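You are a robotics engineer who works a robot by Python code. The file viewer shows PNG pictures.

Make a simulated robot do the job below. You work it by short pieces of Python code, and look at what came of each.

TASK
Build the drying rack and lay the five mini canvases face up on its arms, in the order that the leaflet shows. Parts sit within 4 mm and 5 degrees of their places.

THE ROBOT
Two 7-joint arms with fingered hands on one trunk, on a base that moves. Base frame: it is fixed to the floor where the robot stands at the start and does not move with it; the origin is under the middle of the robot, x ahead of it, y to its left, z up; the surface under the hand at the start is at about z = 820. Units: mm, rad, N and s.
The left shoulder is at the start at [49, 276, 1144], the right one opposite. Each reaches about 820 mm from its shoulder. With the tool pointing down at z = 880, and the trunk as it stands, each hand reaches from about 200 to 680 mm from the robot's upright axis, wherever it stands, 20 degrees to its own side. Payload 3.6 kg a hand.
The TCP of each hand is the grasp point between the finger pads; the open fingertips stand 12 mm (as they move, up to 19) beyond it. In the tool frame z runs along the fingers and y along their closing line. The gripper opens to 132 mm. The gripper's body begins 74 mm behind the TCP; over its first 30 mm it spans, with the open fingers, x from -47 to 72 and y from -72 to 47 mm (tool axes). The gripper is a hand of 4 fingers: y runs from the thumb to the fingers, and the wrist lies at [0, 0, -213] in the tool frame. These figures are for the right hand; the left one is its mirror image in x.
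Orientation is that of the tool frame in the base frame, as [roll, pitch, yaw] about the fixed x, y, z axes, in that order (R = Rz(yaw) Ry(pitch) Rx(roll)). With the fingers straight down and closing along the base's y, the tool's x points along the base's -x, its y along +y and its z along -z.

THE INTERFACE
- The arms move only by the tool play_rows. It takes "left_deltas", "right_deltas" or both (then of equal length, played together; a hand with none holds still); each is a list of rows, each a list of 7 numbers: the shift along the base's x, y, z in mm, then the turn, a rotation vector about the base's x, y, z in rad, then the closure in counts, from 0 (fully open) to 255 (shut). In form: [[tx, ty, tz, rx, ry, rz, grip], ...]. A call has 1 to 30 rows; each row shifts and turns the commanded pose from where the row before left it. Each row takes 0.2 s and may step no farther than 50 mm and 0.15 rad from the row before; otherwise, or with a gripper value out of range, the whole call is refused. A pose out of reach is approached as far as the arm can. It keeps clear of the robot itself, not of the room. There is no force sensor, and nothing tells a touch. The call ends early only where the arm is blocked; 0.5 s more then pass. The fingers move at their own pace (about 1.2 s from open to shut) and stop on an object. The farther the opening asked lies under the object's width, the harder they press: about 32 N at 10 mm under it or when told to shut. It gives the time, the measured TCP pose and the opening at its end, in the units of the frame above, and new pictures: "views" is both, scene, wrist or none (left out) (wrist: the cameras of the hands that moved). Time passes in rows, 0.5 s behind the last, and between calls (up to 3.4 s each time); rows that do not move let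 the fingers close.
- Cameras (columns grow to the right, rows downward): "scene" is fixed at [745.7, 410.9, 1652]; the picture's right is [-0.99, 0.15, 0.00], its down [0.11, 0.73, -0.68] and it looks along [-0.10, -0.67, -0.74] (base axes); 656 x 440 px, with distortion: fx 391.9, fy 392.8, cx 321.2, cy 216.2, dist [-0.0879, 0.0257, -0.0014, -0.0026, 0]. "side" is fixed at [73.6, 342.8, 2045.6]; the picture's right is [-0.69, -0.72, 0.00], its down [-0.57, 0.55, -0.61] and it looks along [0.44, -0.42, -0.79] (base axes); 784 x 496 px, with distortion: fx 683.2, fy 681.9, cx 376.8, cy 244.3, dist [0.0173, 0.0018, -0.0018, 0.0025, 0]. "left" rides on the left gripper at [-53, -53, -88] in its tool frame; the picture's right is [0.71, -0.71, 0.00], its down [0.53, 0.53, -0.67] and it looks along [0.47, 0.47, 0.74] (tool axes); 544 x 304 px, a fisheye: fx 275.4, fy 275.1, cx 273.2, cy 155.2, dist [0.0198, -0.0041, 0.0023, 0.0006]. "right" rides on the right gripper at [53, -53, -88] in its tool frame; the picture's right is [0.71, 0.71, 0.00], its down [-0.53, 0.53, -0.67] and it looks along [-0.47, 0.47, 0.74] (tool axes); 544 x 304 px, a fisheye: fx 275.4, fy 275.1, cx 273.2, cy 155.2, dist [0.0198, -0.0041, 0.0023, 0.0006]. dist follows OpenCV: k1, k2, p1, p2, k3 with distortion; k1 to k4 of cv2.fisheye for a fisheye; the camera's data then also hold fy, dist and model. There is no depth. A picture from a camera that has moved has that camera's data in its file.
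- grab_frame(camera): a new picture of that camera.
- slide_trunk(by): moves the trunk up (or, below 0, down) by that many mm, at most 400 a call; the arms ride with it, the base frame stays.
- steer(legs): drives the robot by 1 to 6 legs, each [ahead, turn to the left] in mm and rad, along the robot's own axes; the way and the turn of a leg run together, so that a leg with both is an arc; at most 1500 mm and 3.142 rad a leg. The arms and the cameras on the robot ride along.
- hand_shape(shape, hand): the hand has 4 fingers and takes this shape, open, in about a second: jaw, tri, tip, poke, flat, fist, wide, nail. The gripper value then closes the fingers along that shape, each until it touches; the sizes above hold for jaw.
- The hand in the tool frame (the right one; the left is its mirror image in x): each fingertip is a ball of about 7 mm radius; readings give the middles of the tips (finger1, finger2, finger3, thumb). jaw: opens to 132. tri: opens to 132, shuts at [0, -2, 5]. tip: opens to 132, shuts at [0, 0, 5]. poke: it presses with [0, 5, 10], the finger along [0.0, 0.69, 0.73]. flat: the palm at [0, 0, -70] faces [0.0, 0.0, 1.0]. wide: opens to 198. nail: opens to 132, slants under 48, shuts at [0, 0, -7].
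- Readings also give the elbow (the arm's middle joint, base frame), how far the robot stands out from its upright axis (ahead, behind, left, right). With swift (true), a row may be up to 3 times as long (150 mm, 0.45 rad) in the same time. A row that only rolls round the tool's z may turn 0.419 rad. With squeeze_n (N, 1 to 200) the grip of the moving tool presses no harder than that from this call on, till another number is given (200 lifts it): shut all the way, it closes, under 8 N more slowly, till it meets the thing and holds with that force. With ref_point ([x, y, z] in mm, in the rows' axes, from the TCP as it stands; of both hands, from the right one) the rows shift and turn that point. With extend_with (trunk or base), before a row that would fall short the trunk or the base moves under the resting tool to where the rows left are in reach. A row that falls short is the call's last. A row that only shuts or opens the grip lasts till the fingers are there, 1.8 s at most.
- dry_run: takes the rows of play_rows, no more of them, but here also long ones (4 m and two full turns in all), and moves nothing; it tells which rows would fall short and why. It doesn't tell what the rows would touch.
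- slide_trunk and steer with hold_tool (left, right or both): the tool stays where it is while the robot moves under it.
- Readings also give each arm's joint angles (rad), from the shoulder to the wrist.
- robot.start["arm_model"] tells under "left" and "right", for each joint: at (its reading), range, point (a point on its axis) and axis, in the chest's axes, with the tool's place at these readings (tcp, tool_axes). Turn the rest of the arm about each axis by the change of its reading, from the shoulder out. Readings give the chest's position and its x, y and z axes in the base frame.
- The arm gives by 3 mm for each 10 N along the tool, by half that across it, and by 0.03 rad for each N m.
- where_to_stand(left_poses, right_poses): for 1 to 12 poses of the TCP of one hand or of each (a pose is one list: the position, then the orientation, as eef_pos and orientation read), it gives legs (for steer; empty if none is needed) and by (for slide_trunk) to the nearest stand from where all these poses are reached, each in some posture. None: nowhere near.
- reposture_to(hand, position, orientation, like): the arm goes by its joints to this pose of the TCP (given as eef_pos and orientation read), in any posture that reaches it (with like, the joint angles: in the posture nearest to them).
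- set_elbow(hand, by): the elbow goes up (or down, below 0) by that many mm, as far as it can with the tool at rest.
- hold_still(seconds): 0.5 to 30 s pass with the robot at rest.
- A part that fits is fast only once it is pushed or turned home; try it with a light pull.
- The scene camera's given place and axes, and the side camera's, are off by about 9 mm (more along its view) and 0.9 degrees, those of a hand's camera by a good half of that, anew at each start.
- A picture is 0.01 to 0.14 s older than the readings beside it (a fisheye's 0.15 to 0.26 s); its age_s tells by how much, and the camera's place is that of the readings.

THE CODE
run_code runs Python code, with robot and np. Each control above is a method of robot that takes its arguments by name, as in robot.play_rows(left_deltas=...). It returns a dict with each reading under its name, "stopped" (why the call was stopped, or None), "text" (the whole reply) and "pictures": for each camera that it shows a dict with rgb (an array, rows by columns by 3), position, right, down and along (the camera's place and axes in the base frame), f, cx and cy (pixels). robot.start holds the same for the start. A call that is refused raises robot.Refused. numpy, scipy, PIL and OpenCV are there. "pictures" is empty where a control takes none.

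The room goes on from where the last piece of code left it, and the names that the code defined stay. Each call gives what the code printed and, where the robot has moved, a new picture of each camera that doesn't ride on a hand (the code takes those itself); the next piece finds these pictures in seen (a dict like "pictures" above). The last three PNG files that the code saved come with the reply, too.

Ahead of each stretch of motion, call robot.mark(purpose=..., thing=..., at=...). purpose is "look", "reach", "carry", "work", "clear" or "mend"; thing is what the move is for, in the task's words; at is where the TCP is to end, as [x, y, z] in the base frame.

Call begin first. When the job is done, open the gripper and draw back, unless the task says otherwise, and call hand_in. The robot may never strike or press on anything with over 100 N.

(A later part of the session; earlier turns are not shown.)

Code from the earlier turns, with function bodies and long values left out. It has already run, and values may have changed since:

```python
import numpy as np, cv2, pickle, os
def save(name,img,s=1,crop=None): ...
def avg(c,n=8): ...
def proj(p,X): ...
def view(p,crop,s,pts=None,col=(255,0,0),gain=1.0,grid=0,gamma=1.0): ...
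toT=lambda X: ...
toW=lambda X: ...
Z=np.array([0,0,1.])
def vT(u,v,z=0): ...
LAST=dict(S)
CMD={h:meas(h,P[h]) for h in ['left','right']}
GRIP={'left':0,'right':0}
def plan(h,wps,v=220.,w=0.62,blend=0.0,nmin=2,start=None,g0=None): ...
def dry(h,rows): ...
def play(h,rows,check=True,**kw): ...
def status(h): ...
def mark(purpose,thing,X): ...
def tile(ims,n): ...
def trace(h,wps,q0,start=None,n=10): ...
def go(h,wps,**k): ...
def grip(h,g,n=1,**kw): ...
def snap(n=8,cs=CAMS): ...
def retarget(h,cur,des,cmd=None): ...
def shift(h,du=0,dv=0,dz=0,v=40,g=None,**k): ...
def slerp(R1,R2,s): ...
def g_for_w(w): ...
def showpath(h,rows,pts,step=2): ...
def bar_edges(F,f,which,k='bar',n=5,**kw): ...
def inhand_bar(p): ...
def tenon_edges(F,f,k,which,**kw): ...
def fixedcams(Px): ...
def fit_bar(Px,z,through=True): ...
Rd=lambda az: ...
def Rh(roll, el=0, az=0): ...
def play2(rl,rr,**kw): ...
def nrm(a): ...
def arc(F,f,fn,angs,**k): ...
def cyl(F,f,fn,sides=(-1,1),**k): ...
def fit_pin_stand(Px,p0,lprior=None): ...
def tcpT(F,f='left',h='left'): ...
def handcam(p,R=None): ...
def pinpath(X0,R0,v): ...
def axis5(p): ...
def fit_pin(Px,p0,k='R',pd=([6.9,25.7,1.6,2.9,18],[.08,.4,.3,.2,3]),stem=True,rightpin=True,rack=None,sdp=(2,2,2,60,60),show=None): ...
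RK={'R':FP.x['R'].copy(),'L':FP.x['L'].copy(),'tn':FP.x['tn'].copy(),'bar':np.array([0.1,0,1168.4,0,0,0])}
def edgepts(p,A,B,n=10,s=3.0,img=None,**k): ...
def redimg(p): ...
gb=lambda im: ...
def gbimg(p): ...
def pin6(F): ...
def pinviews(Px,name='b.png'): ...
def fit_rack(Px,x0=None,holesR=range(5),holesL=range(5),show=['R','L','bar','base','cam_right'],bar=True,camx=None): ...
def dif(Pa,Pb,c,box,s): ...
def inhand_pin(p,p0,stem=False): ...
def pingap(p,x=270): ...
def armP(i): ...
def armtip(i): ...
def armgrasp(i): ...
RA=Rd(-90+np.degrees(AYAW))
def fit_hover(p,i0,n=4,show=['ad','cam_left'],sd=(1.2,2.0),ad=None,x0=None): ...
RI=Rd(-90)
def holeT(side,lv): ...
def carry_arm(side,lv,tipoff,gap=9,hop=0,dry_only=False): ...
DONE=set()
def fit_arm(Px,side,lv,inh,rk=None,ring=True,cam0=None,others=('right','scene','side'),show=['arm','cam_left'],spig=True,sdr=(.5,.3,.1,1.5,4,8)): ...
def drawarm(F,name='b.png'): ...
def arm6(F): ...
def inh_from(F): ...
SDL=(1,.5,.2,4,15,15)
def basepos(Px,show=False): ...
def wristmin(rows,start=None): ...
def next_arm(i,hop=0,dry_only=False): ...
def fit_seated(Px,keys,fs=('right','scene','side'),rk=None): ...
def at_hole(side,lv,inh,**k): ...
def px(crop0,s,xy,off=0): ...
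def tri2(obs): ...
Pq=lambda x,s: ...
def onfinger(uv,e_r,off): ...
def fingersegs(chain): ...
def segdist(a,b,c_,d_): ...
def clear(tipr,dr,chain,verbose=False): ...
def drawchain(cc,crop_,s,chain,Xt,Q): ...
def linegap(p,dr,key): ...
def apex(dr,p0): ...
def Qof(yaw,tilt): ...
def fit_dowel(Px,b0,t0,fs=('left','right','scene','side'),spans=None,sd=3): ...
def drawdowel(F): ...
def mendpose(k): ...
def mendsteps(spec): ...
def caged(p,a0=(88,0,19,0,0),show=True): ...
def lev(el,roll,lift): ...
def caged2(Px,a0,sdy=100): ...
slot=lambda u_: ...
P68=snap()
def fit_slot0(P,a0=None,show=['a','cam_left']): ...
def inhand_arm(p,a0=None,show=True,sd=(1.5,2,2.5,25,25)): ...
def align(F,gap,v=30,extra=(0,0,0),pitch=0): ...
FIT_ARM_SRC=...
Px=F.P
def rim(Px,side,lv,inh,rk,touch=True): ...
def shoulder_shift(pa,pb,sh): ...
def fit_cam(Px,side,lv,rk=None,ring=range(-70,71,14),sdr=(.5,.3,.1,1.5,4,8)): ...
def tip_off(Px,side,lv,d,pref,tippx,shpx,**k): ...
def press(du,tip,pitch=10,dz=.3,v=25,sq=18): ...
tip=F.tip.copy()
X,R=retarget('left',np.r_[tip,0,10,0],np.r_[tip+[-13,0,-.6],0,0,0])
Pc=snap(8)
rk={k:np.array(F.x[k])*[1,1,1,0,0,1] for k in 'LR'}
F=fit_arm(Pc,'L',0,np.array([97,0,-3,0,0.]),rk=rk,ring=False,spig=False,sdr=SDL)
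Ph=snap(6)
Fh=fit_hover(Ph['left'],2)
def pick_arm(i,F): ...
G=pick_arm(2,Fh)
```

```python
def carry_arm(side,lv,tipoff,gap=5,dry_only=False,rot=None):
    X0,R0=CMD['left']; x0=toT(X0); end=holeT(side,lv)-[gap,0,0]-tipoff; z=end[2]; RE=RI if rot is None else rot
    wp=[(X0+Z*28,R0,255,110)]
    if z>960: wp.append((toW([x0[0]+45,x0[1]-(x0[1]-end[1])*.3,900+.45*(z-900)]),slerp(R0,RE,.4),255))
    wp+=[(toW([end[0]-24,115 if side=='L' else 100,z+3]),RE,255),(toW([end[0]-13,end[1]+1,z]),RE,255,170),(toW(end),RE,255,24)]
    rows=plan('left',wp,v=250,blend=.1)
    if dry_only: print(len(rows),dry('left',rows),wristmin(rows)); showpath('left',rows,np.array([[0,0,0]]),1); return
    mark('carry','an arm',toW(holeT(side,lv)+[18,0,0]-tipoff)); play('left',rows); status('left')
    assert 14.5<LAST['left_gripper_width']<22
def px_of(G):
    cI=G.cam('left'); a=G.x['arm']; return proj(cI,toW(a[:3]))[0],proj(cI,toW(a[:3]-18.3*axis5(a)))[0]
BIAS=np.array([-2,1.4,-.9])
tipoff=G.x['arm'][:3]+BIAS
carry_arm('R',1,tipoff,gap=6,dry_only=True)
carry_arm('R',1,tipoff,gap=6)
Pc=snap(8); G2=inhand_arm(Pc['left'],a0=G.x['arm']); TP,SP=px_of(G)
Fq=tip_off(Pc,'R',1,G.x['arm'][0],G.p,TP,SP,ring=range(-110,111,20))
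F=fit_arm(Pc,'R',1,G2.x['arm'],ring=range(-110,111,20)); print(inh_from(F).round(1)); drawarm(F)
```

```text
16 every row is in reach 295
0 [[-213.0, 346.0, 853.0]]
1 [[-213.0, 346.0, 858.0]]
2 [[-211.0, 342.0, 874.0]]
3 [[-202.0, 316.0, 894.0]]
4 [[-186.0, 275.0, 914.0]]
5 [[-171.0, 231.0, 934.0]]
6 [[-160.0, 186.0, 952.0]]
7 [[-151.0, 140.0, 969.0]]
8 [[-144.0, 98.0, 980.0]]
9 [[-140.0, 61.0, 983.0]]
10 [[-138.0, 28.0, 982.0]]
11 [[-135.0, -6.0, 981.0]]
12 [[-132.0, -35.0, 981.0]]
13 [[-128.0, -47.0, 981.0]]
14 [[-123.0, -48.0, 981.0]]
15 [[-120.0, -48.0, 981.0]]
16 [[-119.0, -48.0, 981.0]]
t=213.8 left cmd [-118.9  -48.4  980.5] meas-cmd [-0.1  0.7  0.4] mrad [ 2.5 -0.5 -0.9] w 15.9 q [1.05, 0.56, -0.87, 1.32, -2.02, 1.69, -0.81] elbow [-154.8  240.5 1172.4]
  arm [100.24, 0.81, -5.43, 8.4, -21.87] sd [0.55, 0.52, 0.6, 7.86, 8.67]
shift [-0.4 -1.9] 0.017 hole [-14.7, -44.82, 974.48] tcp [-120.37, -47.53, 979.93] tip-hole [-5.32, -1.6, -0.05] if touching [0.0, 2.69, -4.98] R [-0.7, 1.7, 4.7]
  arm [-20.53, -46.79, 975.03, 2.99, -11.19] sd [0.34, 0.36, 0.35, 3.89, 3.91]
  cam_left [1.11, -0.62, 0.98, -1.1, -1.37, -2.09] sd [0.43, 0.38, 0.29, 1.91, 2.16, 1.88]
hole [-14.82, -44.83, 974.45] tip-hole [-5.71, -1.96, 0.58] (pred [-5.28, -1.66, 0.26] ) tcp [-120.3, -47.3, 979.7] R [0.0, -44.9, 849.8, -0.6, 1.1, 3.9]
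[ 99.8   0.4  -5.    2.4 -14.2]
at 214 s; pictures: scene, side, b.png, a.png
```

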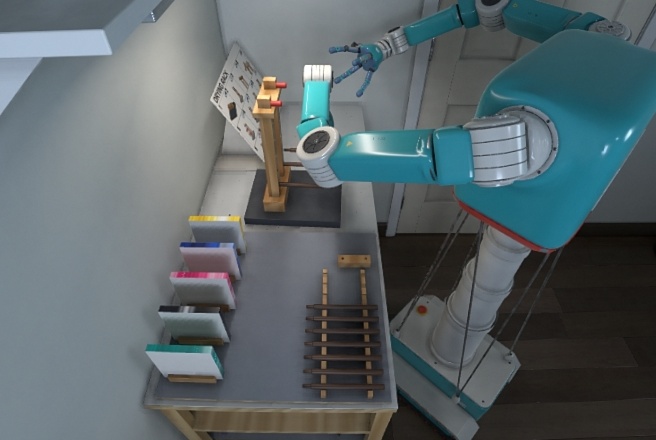

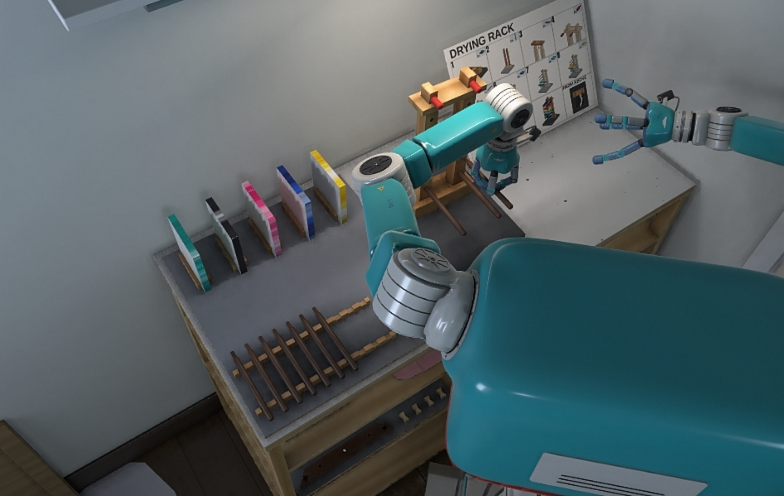

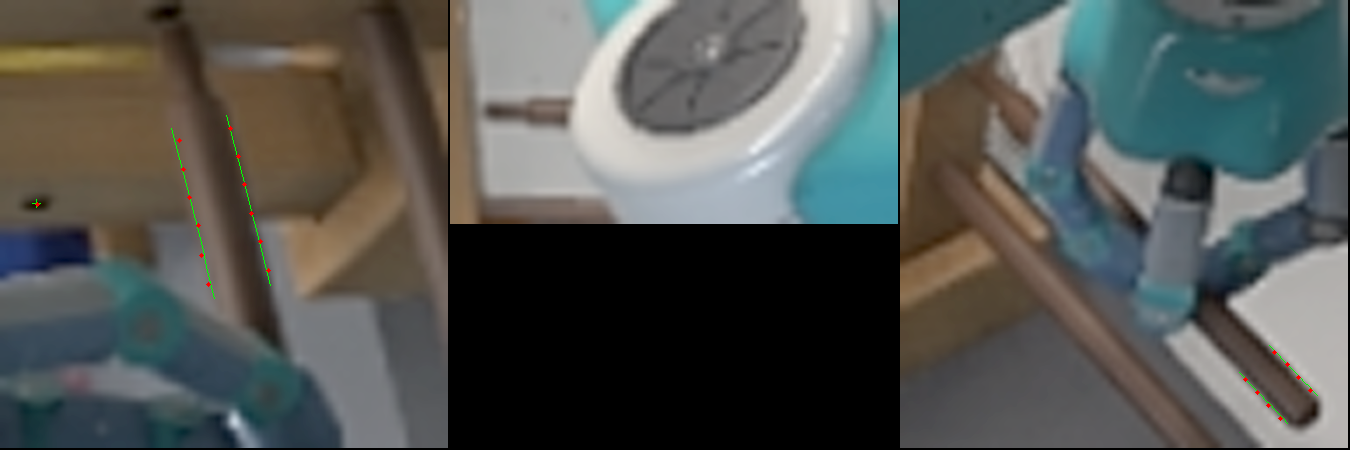

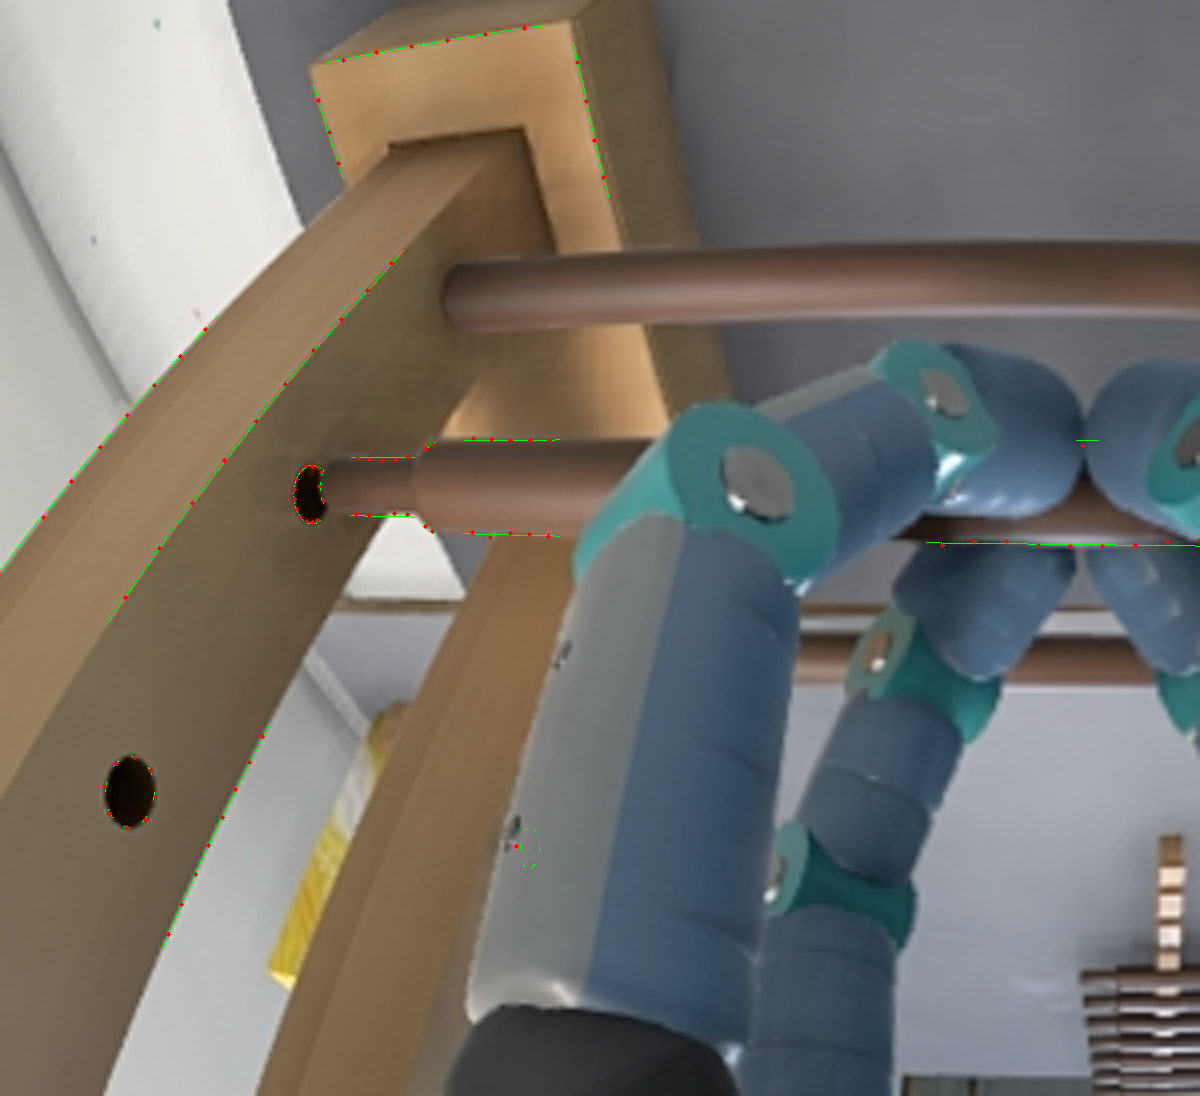

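```python
FIT_ARM_SRC=FIT_ARM_SRC.replace("if q[1]<292:","if q[1]<292 and q[0]<112:"); exec(FIT_ARM_SRC)
D_=100.1
shift('left',4.0,1.5,.1,v=12); status('left')
Pc=snap(8); Fq=tip_off(Pc,'R',1,D_,G.p,TP,SP)
def crop_tip(Fq,Pc): save('c.png',tile([Fq.draw('left',(58,132,118,172),12),view(Pc['left'],(58,132,118,172),12,gamma=.6)],2))
crop_tip(Fq,Pc)
```

```text
t=215.1 left cmd [-114.9  -46.9  980.6] meas-cmd [-1.9  0.9  0.2] mrad [ 3.  -0.8 -1.7] w 16.2 q [1.05, 0.56, -0.87, 1.31, -2.02, 1.69, -0.82] elbow [-151.2  238.3 1178. ]
shift [ 7.8 -1.8] 0.014 hole [-14.72, -44.91, 974.48] tcp [-117.09, -45.51, 979.52] tip-hole [-2.23, 4.3, -5.0] if touching [0.0, 6.19, -7.17] R [-0.5, 1.3, 2.5]
at 215 s; pictures: scene, side, c.png
```

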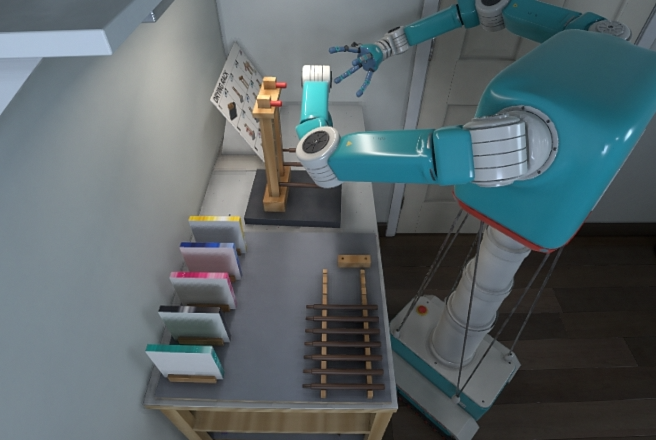

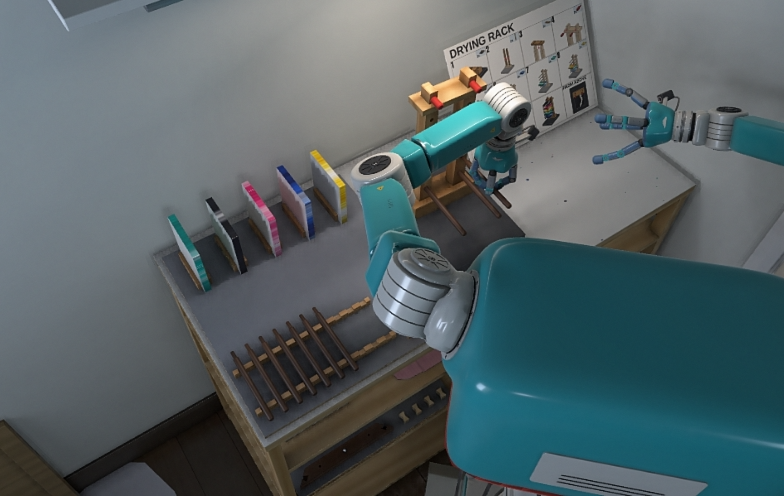

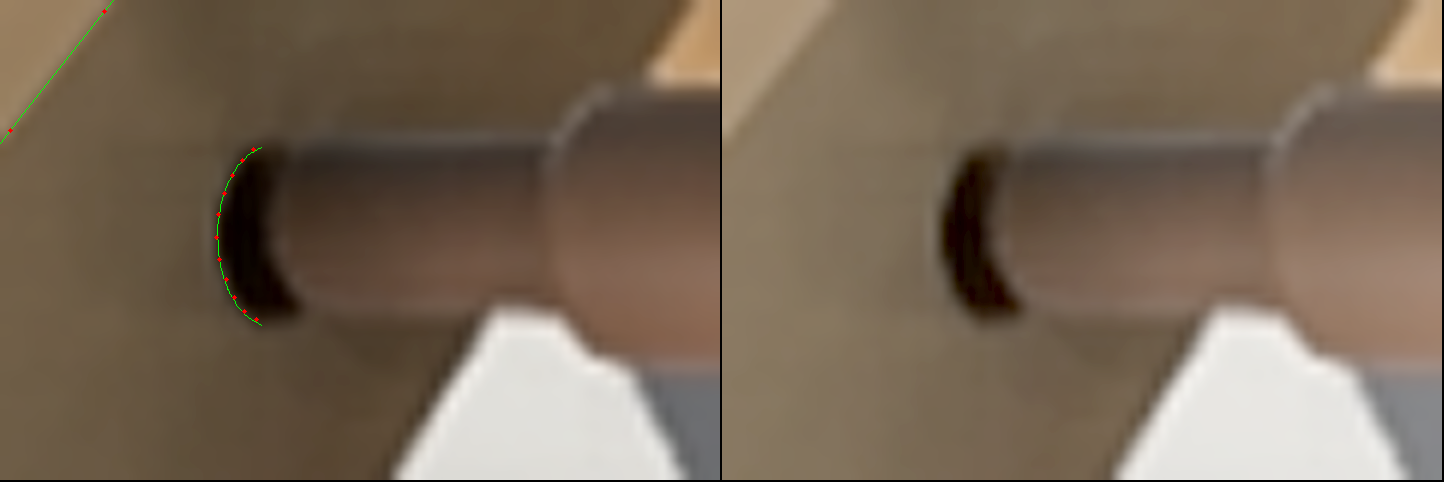

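```python
from scipy.optimize import minimize
def shoulder_shift(pa,pb,sh,rng=3.5):
    def feat(p):
        g=np.log(p['rgb'].astype(np.float32)+12); return cv2.GaussianBlur(g,(0,0),.6)-cv2.GaussianBlur(g,(0,0),2.2)
    x,y=float(sh[0]),float(sh[1]); A=feat(pa); B=feat(pb)
    def patch(I,dx,dy,w,h): return np.stack([cv2.getRectSubPix(np.ascontiguousarray(I[:,:,k]),(w,h),(dx,dy)) for k in range(3)],2)
    def cost(d):
        c=0
        for (ox,w,h) in ((-6,11,13),(-14,7,19)):
            a=np.clip(patch(A,x+ox,y,w,h),-.06,.06); b=np.clip(patch(B,x+ox+d[0],y+d[1],w,h),-.06,.06); a=a-a.mean((0,1)); b=b-b.mean((0,1)); c+=1-(a*b).sum()/np.sqrt((a*a).sum()*(b*b).sum())
        return c/2
    g=[(cost((i,j)),i,j) for i in np.arange(-rng,rng+.1,.5) for j in np.arange(-rng,rng+.1,.5)]; c,i,j=min(g)
    o=minimize(cost,[i,j],method='Nelder-Mead',options={'initial_simplex':[[i,j],[i+.3,j],[i,j+.3]],'xatol':.02}); return o.x,o.fun
pA=F.c['left']; TP2,SP2=px_of(G2); print(TP,TP2,SP,SP2,shoulder_shift(G.p,pA,SP),shoulder_shift(G.p,Pc['left'],SP))
Fq=tip_off(Pc,'R',1,D_,pA,TP2,SP2)
F3=fit_arm(Pc,'R',1,inh_from(F),ring=range(-80,81,16),show=[]); print(inh_from(F3).round(1))
```

```text
[ 83.8 153.1] [ 83.2 151.1] [110.1 153.3] [109.5 151.3] (array([ 0.5, -1.9]), np.float64(0.28181344270706177)) (array([ 3.5, -2.3]), np.float64(0.35296934843063354))
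shift [ 1.  -0.5] 0.137 hole [-14.72, -44.91, 974.48] tcp [-117.09, -45.51, 979.52] tip-hole [-2.25, 0.21, -0.75] if touching [0.0, 2.02, -2.84] R [-0.5, 1.3, 2.5]
hole [-14.86, -45.01, 974.46] tip-hole [-2.72, -0.43, -0.01] (pred [-2.45, -0.25, 0.38] ) tcp [-117.2, -45.7, 979.4] R [-0.0, -45.0, 849.8, -0.3, 1.3, 3.6]
[ 99.6   0.3  -5.3  -0.8 -16.9]
at 215 s; pictures: none, as the robot has not moved
```

```python
def feed(d,lv,sw=.6,depth=4.5):
    X0,R0=CMD['left']; s=np.array([0,-.63,.77])*sw; a=-np.asarray(d,float); win=min(1.5+lv,3)
    mark('work','an arm',X0+vT(*(a+[18,0,0])))
    go('left',[(X0+vT(*(a+s-[.3,0,0])),R0,255,6),(X0+vT(*(a-s+[win,0,.2])),R0,255,4.5),(X0+vT(*(a+[max(depth,win+2)+1,0,.1])),R0,255,10)]); status('left')
feed([-2.5,-.1,-.5],1)
Pc=snap(8); Fq=tip_off(Pc,'R',1,D_,pA,TP2,SP2,sdr=SDL); crop_tip(Fq,Pc)
```

```text
t=217.4 left cmd [-106.9  -46.8  981.2] meas-cmd [-1.2  1.6 -0.6] mrad [ 3.6 -0.7 -1.5] w 16.3 q [1.06, 0.56, -0.87, 1.28, -2.01, 1.68, -0.84] elbow [-153.8  238.7 1178. ]
shift [-0.1 -0.4] 0.387 hole [-13.86, -44.88, 974.57] tcp [-109.38, -45.46, 979.59] tip-hole [4.6, -0.13, -0.2] if touching [0.0, -3.82, 4.06] R [-1.6, 8.5, 4.4]
at 217 s; pictures: scene, side, c.png
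```

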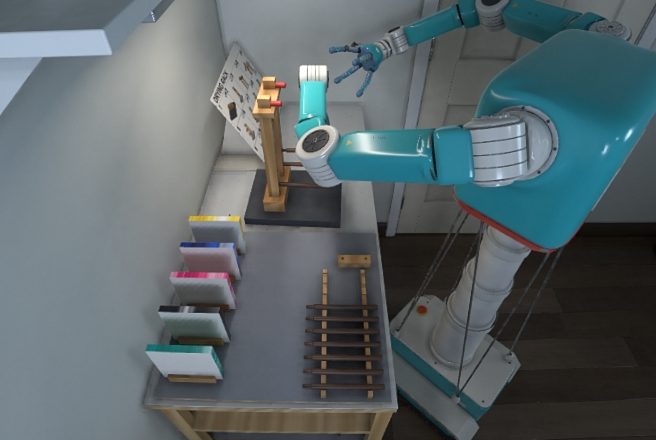

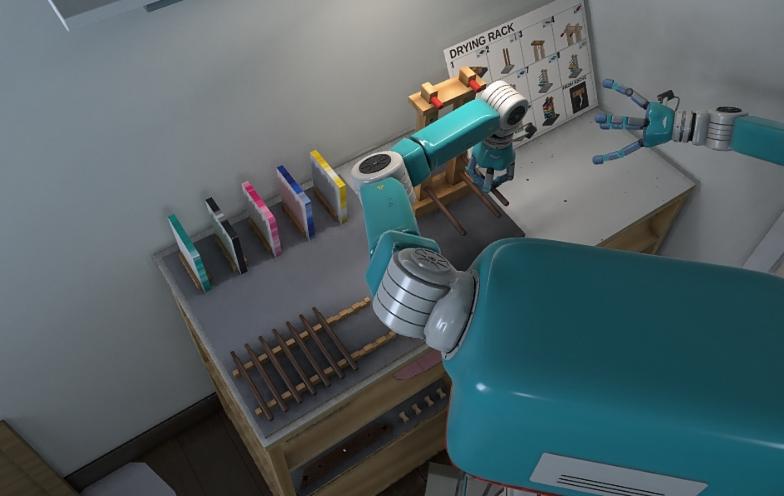

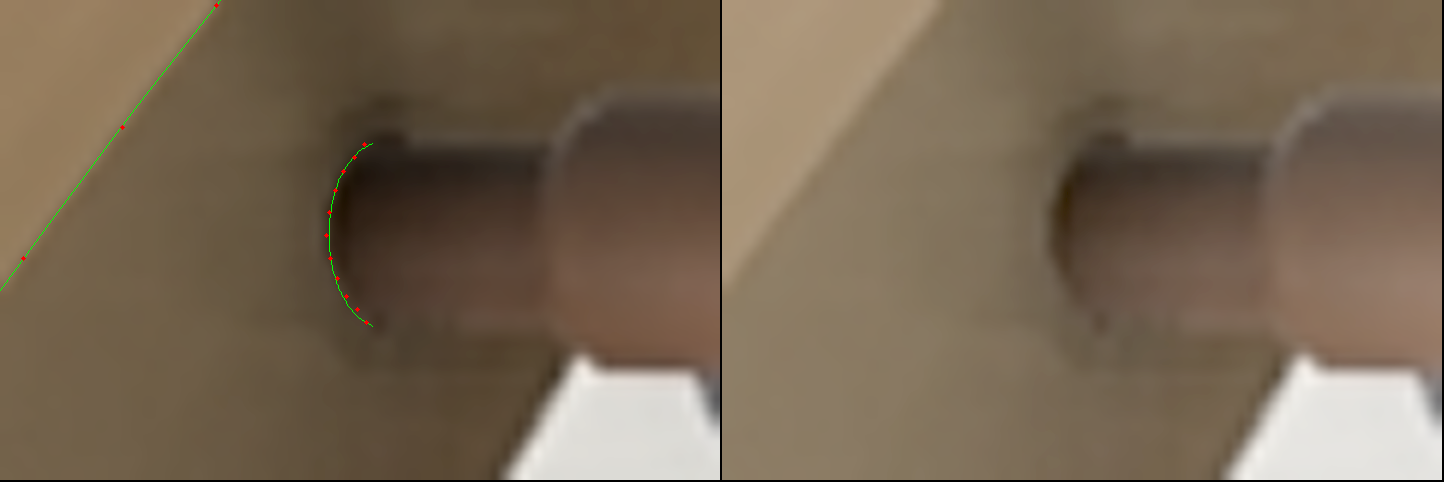

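```python
def check_in(side,lv,inh,tilt):
    Pc=snap(8); rk={k:np.array(RK[k],float)*[1,1,1,0,0,1]+[0,0,0,0,tilt,0] for k in 'LR'}
    F=fit_arm(Pc,side,lv,np.array(inh,float),rk=rk,ring=False,spig=False,sdr=SDL,show=[]); F.P=Pc
    r=nrm(F.tip-toT(F.cam('left')['position'])); F.depth=F.d[0]-r[0]*(F.d[1]*r[1]+F.d[2]*r[2])/(r[1]**2+r[2]**2)
    print('depth',round(F.depth,2),'in hand',inh_from(F).round(1).tolist(),'base',basepos(Pc).x['b'].round(1)); return F
press(21,Fq.tip,pitch=7)
F=check_in('R',1,[99.3,.5,-4.5,0,-10],20); drawarm(F)
```

```text
t=219.1 left cmd [-85.9 -46.8 982.2] meas-cmd [-7.3 -0.7 -1.4] mrad [ 5.   1.3 -4.7] w 16.7 q [1.08, 0.56, -0.87, 1.2, -2.0, 1.66, -0.91] elbow [-150.5  234.6 1183.7]
hole [-12.52, -44.98, 974.76] tip-hole [17.11, -0.68, 0.99] (pred [17.75, -1.66, -0.21] ) tcp [-94.0, -46.8, 979.7] R [-0.3, -45.0, 849.8, -0.2, 22.3, 3.6]
depth 18.07 in hand [98.7, 1.5, -3.2, 14.6, -8.0] base [ 0.2  0.6 -1.5]
at 219 s; pictures: scene, side, b.png, a.png
```

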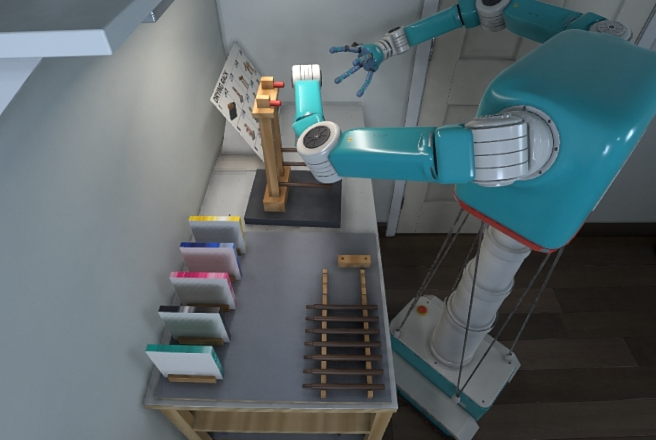

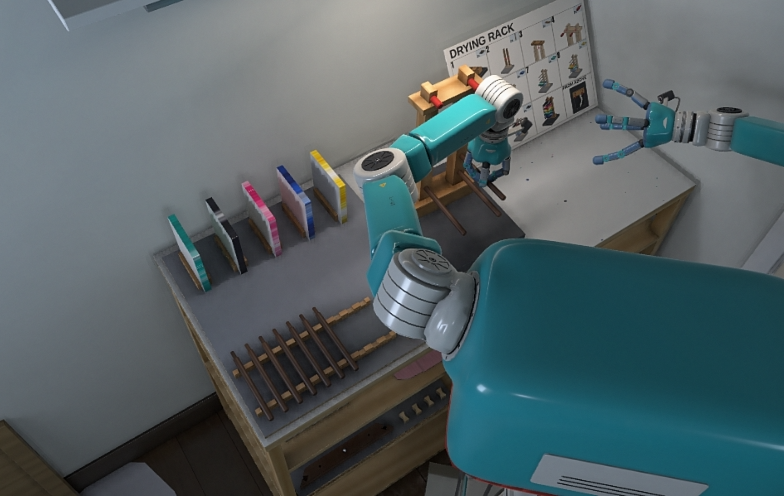

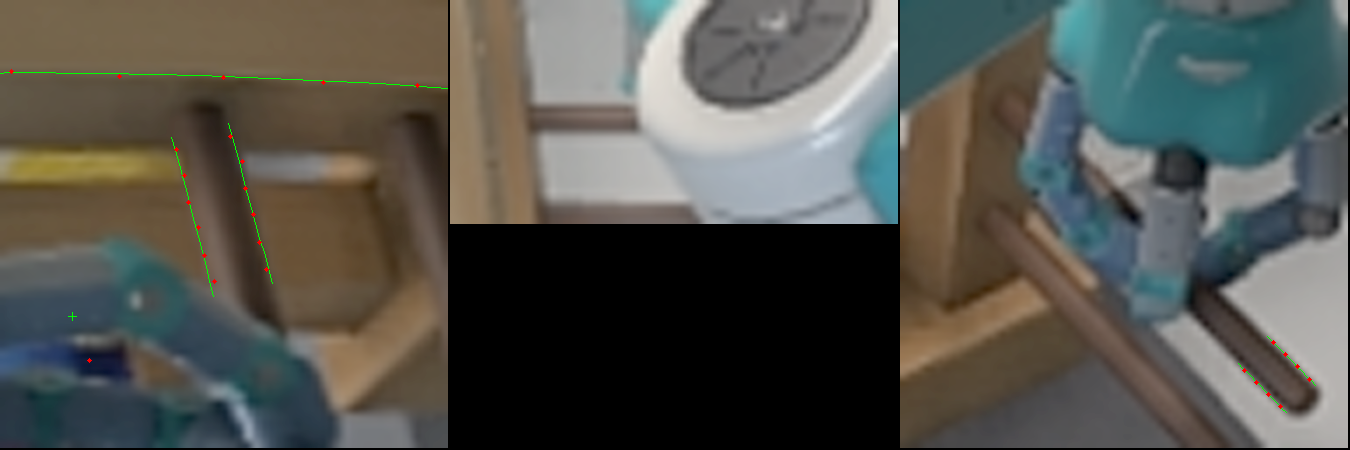

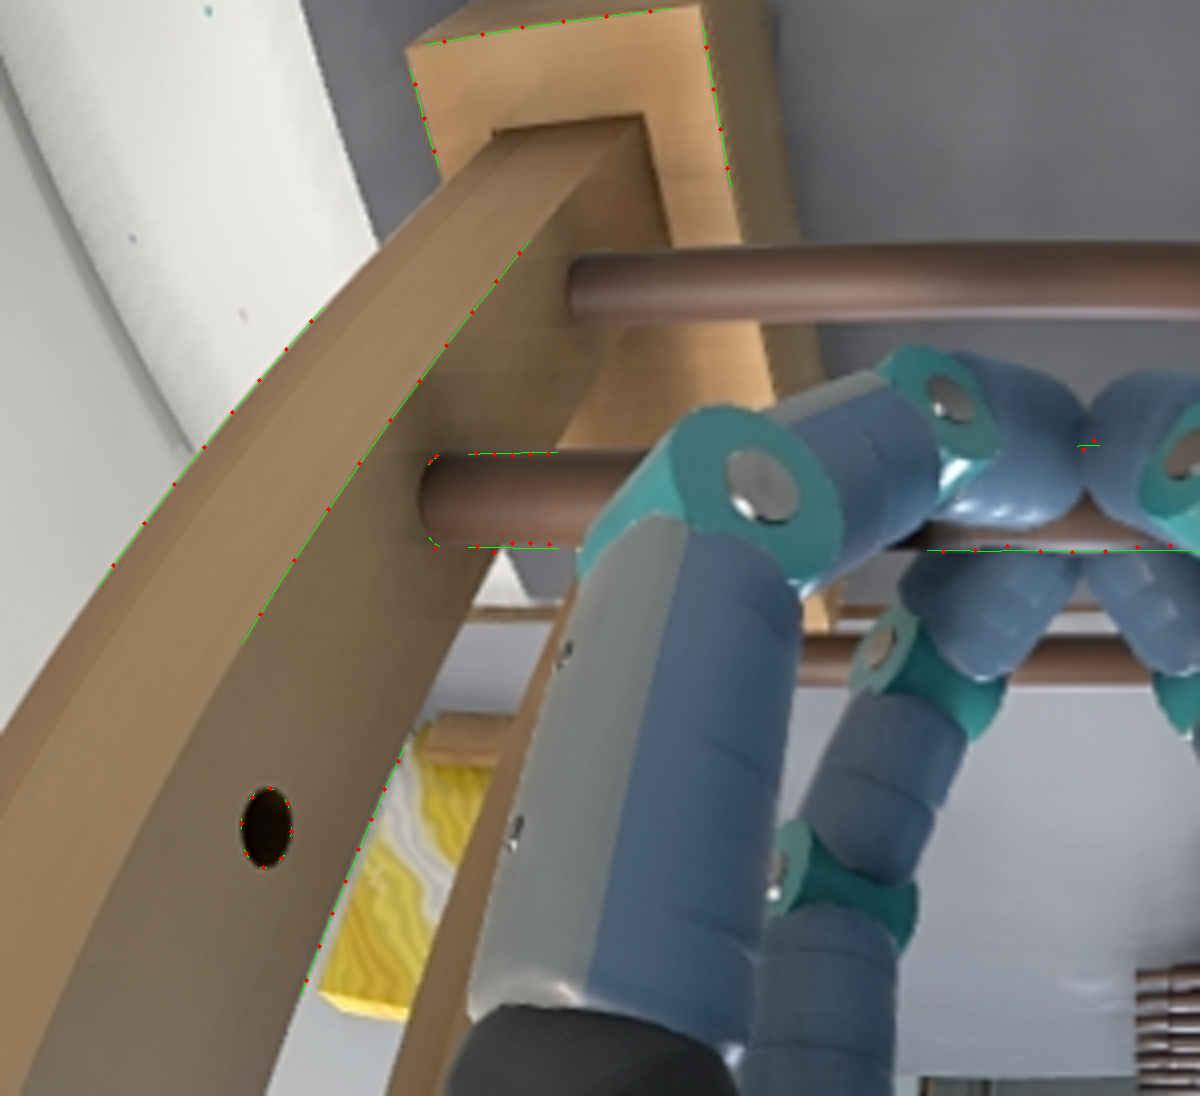

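```python
def pull(F,du=12.5,pitch=7):
    tip=F.tip.copy(); X,R=retarget('left',np.r_[tip,0,pitch,0],np.r_[tip+[-du,0,-.6],0,0,0]); go('left',[(X,R,255)],v=25); status('left')
pull(F)
F=check_in('R',1,[99.8,.5,-4.5,0,-10],-4)
```

```text
t=220.6 left cmd [-98.4 -46.8 981. ] meas-cmd [-0.1  1.  -1.6] mrad [ 4.9  0.6 -0.2] w 15.6 q [1.07, 0.56, -0.88, 1.24, -2.01, 1.67, -0.87] elbow [-150.9  239.  1181.7]
hole [-16.41, -44.84, 974.21] tip-hole [17.13, -0.45, 0.78] (pred [17.45, -0.24, -0.15] ) tcp [-98.8, -45.6, 978.5] R [0.3, -45.0, 849.8, -1.6, -14.0, 3.7]
depth 17.85 in hand [99.5, 0.3, -3.5, 3.2, -5.0] base [0.2 0.4 0.1]
at 221 s; pictures: scene, side
```

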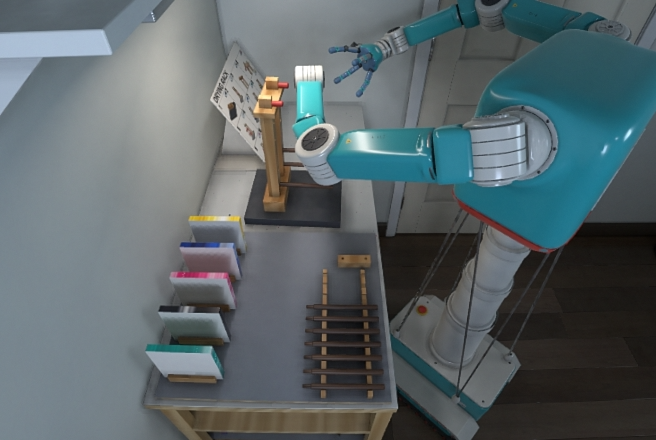

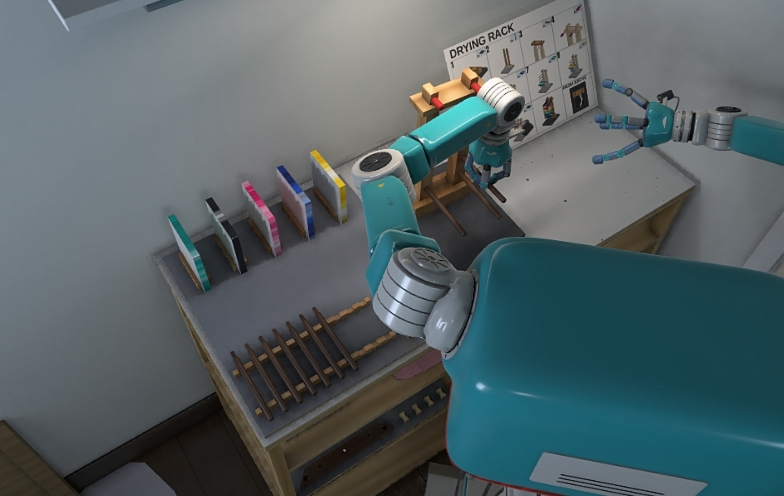

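```python
DONE.add(('R',1))
next_arm(3,dry_only=True)
next_arm(3)
Ph=snap(6); Fh=fit_hover(Ph['left'],3); save('a.png',Fh.draw('left',(0,30,544,304),2))
Fs=fit_seated(Ph,[('R',0),('L',0),('R',1)])
```

```text
14 every row is in reach 286
0 [[-98.0, -47.0, 981.0]]
1 [[-99.0, -47.0, 986.0]]
2 [[-102.0, -42.0, 1000.0]]
3 [[-111.0, -15.0, 1011.0]]
4 [[-124.0, 31.0, 1008.0]]
5 [[-134.0, 79.0, 996.0]]
6 [[-143.0, 126.0, 981.0]]
7 [[-152.0, 174.0, 966.0]]
8 [[-162.0, 221.0, 951.0]]
9 [[-174.0, 267.0, 935.0]]
10 [[-189.0, 312.0, 919.0]]
11 [[-202.0, 349.0, 904.0]]
12 [[-210.0, 368.0, 890.0]]
13 [[-213.0, 376.0, 882.0]]
14 [[-214.0, 378.0, 880.0]]
Traceback (most recent call last):
  File "code181", line 3, in <module>
    next_arm(3)
    ~~~~~~~~^^^
  File "code130", line 20, in next_arm
    mark('reach','the next arm',toW(gp)); play('left',rows,check=False); status('left')
                                          ~~~~^^^^^^^^^^^^^^^^^^^^^^^^^
  File "code15", line 52, in play
    part=rows[i:i+30]; r=upd(robot.play_rows(**{h+'_deltas':part},**kw))
                             ~~~~~~~~~~~~~~~^^^^^^^^^^^^^^^^^^^^^^^^^^^
Refused: row 6 steps farther than a row can; nothing moved
at 222 s; pictures: scene, side
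```

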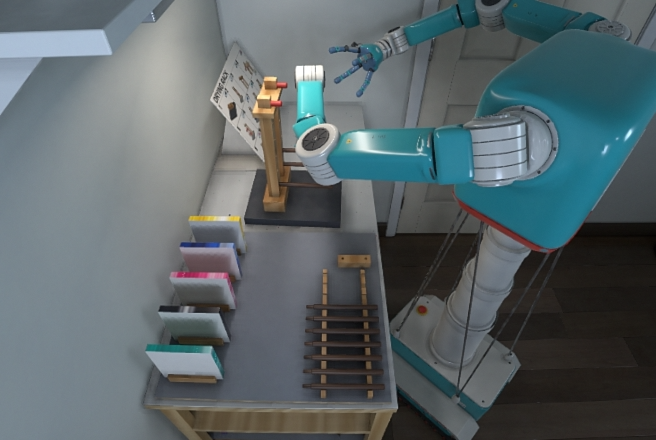

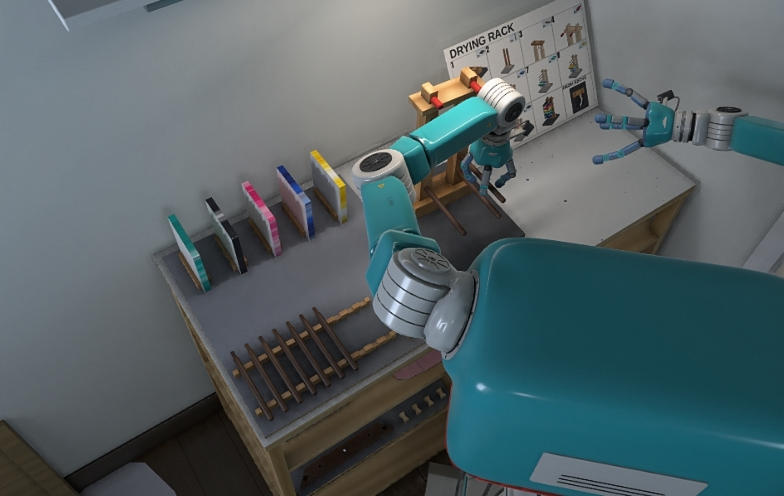

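```python
def next_arm(i,dry_only=False):
    X0,R0=CMD['left']; x0=toT(X0); g1=round(g_for_w(38)); gA_=round(g_for_w(28)); gp=armgrasp(i)
    up=x0+[-3,0,31]
    wp=[(toW(up),R0,g1,110),(toW([up[0]-24,max(up[1]+70,85),up[2]+(2 if up[1]>0 else -6)]),R0,g1)]
    if up[2]>975: wp.append((toW([-165,up[1]+(gp[1]-up[1])*.7,900+.4*(up[2]-900)]),slerp(R0,RA,.6),g1))
    wp+=[(toW(gp+[10,-22,52]),RA,g1),(toW(gp+[.6,-.5,29]),RA,g1,90)]
    rows=plan('left',wp,v=242,blend=.1,g0=g1)
    for k,r in enumerate(rows): r[6]=float(g1 if k<5 else gA_)
    assert max(np.linalg.norm(r[:3]) for r in rows)<50
    if dry_only: print(len(rows),dry('left',rows),wristmin(rows)); showpath('left',rows,np.array([[0,0,0]]),1); return
    assert wristmin(rows)>255,wristmin(rows)
    t=dry('left',rows); assert 'every row' in t,t
    mark('clear','an arm',toW(up))
    if GRIP['left']!=g1: play('left',[[0,0,0,0,0,0,float(g1)]],check=False)
    mark('reach','the next arm',toW(gp)); play('left',rows,check=False); status('left')
next_arm(3)
Ph=snap(6); Fh=fit_hover(Ph['left'],3); save('a.png',Fh.draw('left',(0,30,544,304),2))
Fs=fit_seated(Ph,[('R',0),('L',0),('R',1)])
```

```text
t=225.2 left cmd [-214.3  378.2  879.8] meas-cmd [-1.   0.8 -1.8] mrad [-1.  -2.4 -3.6] w 28.6 q [-0.14, 1.66, -0.76, 2.34, -2.23, 0.9, -0.65] elbow [-219.3  598.  1285.8]
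  ad [5.8, 3.87, 167.0, 18.3] sd [0.04, 0.07, 1.0, 0.4]
  cam_left [-0.92, -1.23, -1.69, -0.23, -0.18, -2.67] sd [0.51, 0.3, 0.39, 1.76, 1.88, 0.92]
tcp - grasp [-0.01, -1.49, 27.13] rot [-1.6, -4.2, -2.1]
  R [0.01, -45.06, 849.85, 1.31, -1.3, 4.44] sd [0.57, 0.33, 0.17, 2.93, 3.36, 8.27]
  L [0.3, 44.94, 849.8, -0.48, -1.23, 1.5] sd [0.61, 0.35, 0.18, 3.37, 4.32, 12.8]
  R0 [-0.1, -4.09, 6.55] sd [0.91, 9.2, 3.71]
  L0 [0.7, -5.27, 14.28] sd [0.89, 14.33, 4.61]
  R1 [0.06, 0.97, -4.92] sd [0.93, 9.3, 3.46]
at 225 s; pictures: scene, side, a.png
```

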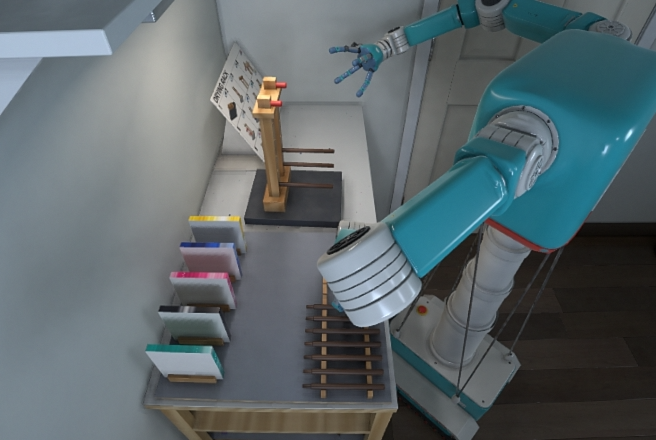

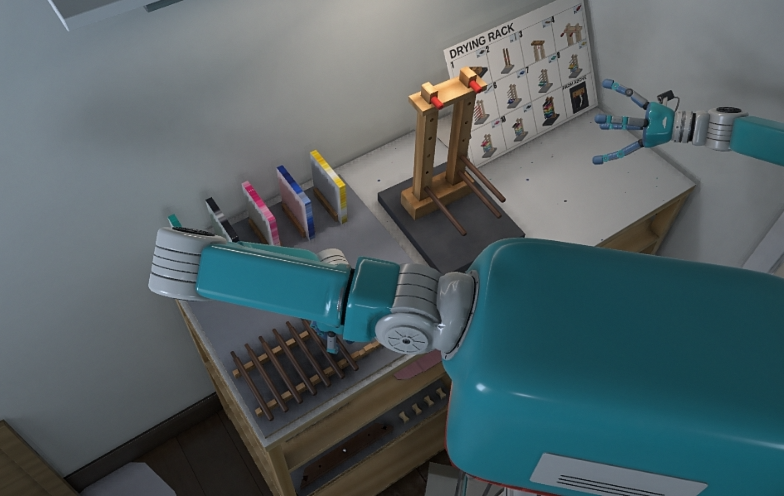

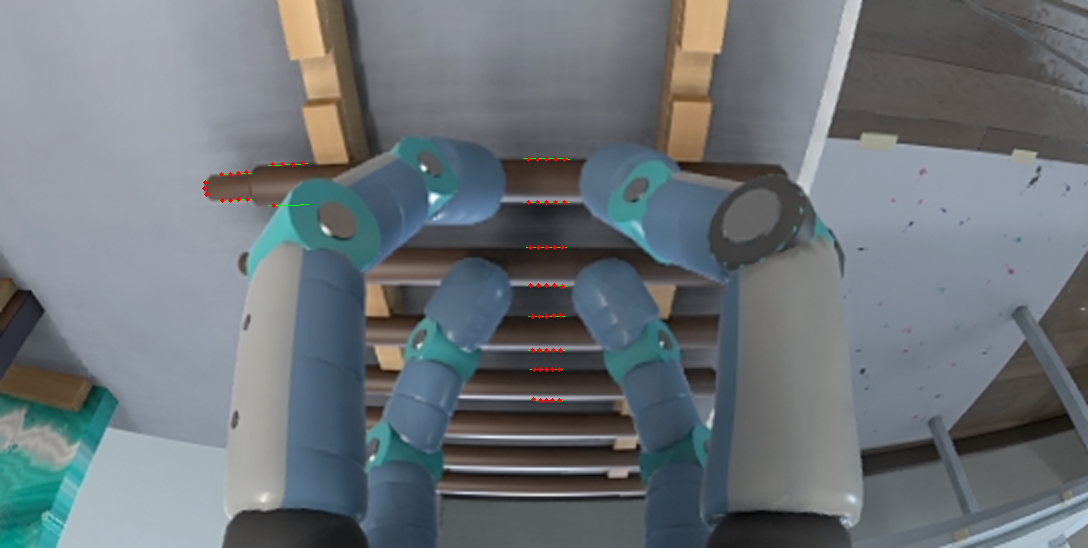

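```python
def pick_arm(i,F):
    X0,R0=CMD['left']; off=F.off
    go('left',[(X0+vT(-off[0]*.5,-off[1]*.8,-off[2]-.5),RA,GRIP['left'])],v=70)
    P=avg('left',4); Fh=fit_hover(P,i,n=3,show=[])
    assert abs(Fh.off[1])<1.8 and abs(Fh.off[2])<1.8,'off centre'
    grip('left',255,squeeze_n=8); status('left'); P2_=avg('left',6); G=inhand_arm(P2_); G.p=P2_
    assert 15<LAST['left_gripper_width']<22 and abs(G.x['arm'][1])<4 and abs(G.x['arm'][2]+3.5)<3.5,'odd grip'
    return G
def arrive(side,lv,G):
    Pc=snap(8); G2=inhand_arm(Pc['left'],a0=G.x['arm']); G2.p=Pc['left']; TP,SP=px_of(G2)
    Fq=tip_off(Pc,side,lv,(G.x['arm'][0]+G2.x['arm'][0])/2,G2.p,TP,SP,ring=range(-100,101,20))
    F=fit_arm(Pc,side,lv,G2.x['arm'],ring=range(-100,101,20),show=[]); F.P=Pc; print(inh_from(F).round(1),'arm yaw/pitch',F.x['arm'][3:].round(1)); drawarm(F)
    return G2,Fq,F
G=pick_arm(3,Fh)
carry_arm('L',1,G.x['arm'][:3]+BIAS,gap=6)
G2,Fq,F=arrive('L',1,G)
```

```text
tcp - grasp [-0.15, 1.6, 1.01] rot [-1.7, -3.5, -3.1]
t=227.2 left cmd [-214.3  379.3  852.2] meas-cmd [-0.4  1.4 -2. ] mrad [-1.3 -2.9 -3.5] w 17.6 q [-0.14, 1.57, -0.79, 2.27, -2.28, 0.91, -0.67] elbow [-223.5  598.6 1255.6]
  arm [100.33, 0.63, -4.27, 8.85, -12.05] sd [0.56, 0.51, 0.59, 7.56, 8.59]
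t=230.4 left cmd [-118.9   43.   979.6] meas-cmd [-2.8  0.2 -0.7] mrad [-0.1 -3.7  2.7] w 17.2 q [0.9, 0.82, -0.86, 1.69, -1.95, 1.68, -0.72] elbow [-131.8  328.6 1171.1]
  arm [101.46, 1.64, -0.9, 25.06, -2.53] sd [0.57, 0.55, 0.61, 8.14, 8.9]
shift [0. 0.] 0.0 hole [-14.67, 44.83, 974.49] tcp [-122.57, 44.49, 977.95] tip-hole [-7.01, 1.23, 3.42] if touching [0.0, 6.87, -2.7] L [0.3, 1.6, 5.5]
hole [-14.67, 44.96, 974.49] tip-hole [-6.56, 1.58, 3.08] (pred [-6.44, 1.56, 2.93] ) tcp [-122.5, 44.8, 977.9] L [0.1, 45.0, 849.8, 0.1, 1.5, 4.4]
[101.3   1.5  -0.7  22.1   0.8] arm yaw/pitch [24.6  4.4]
at 230 s; pictures: scene, side, b.png, a.png
```

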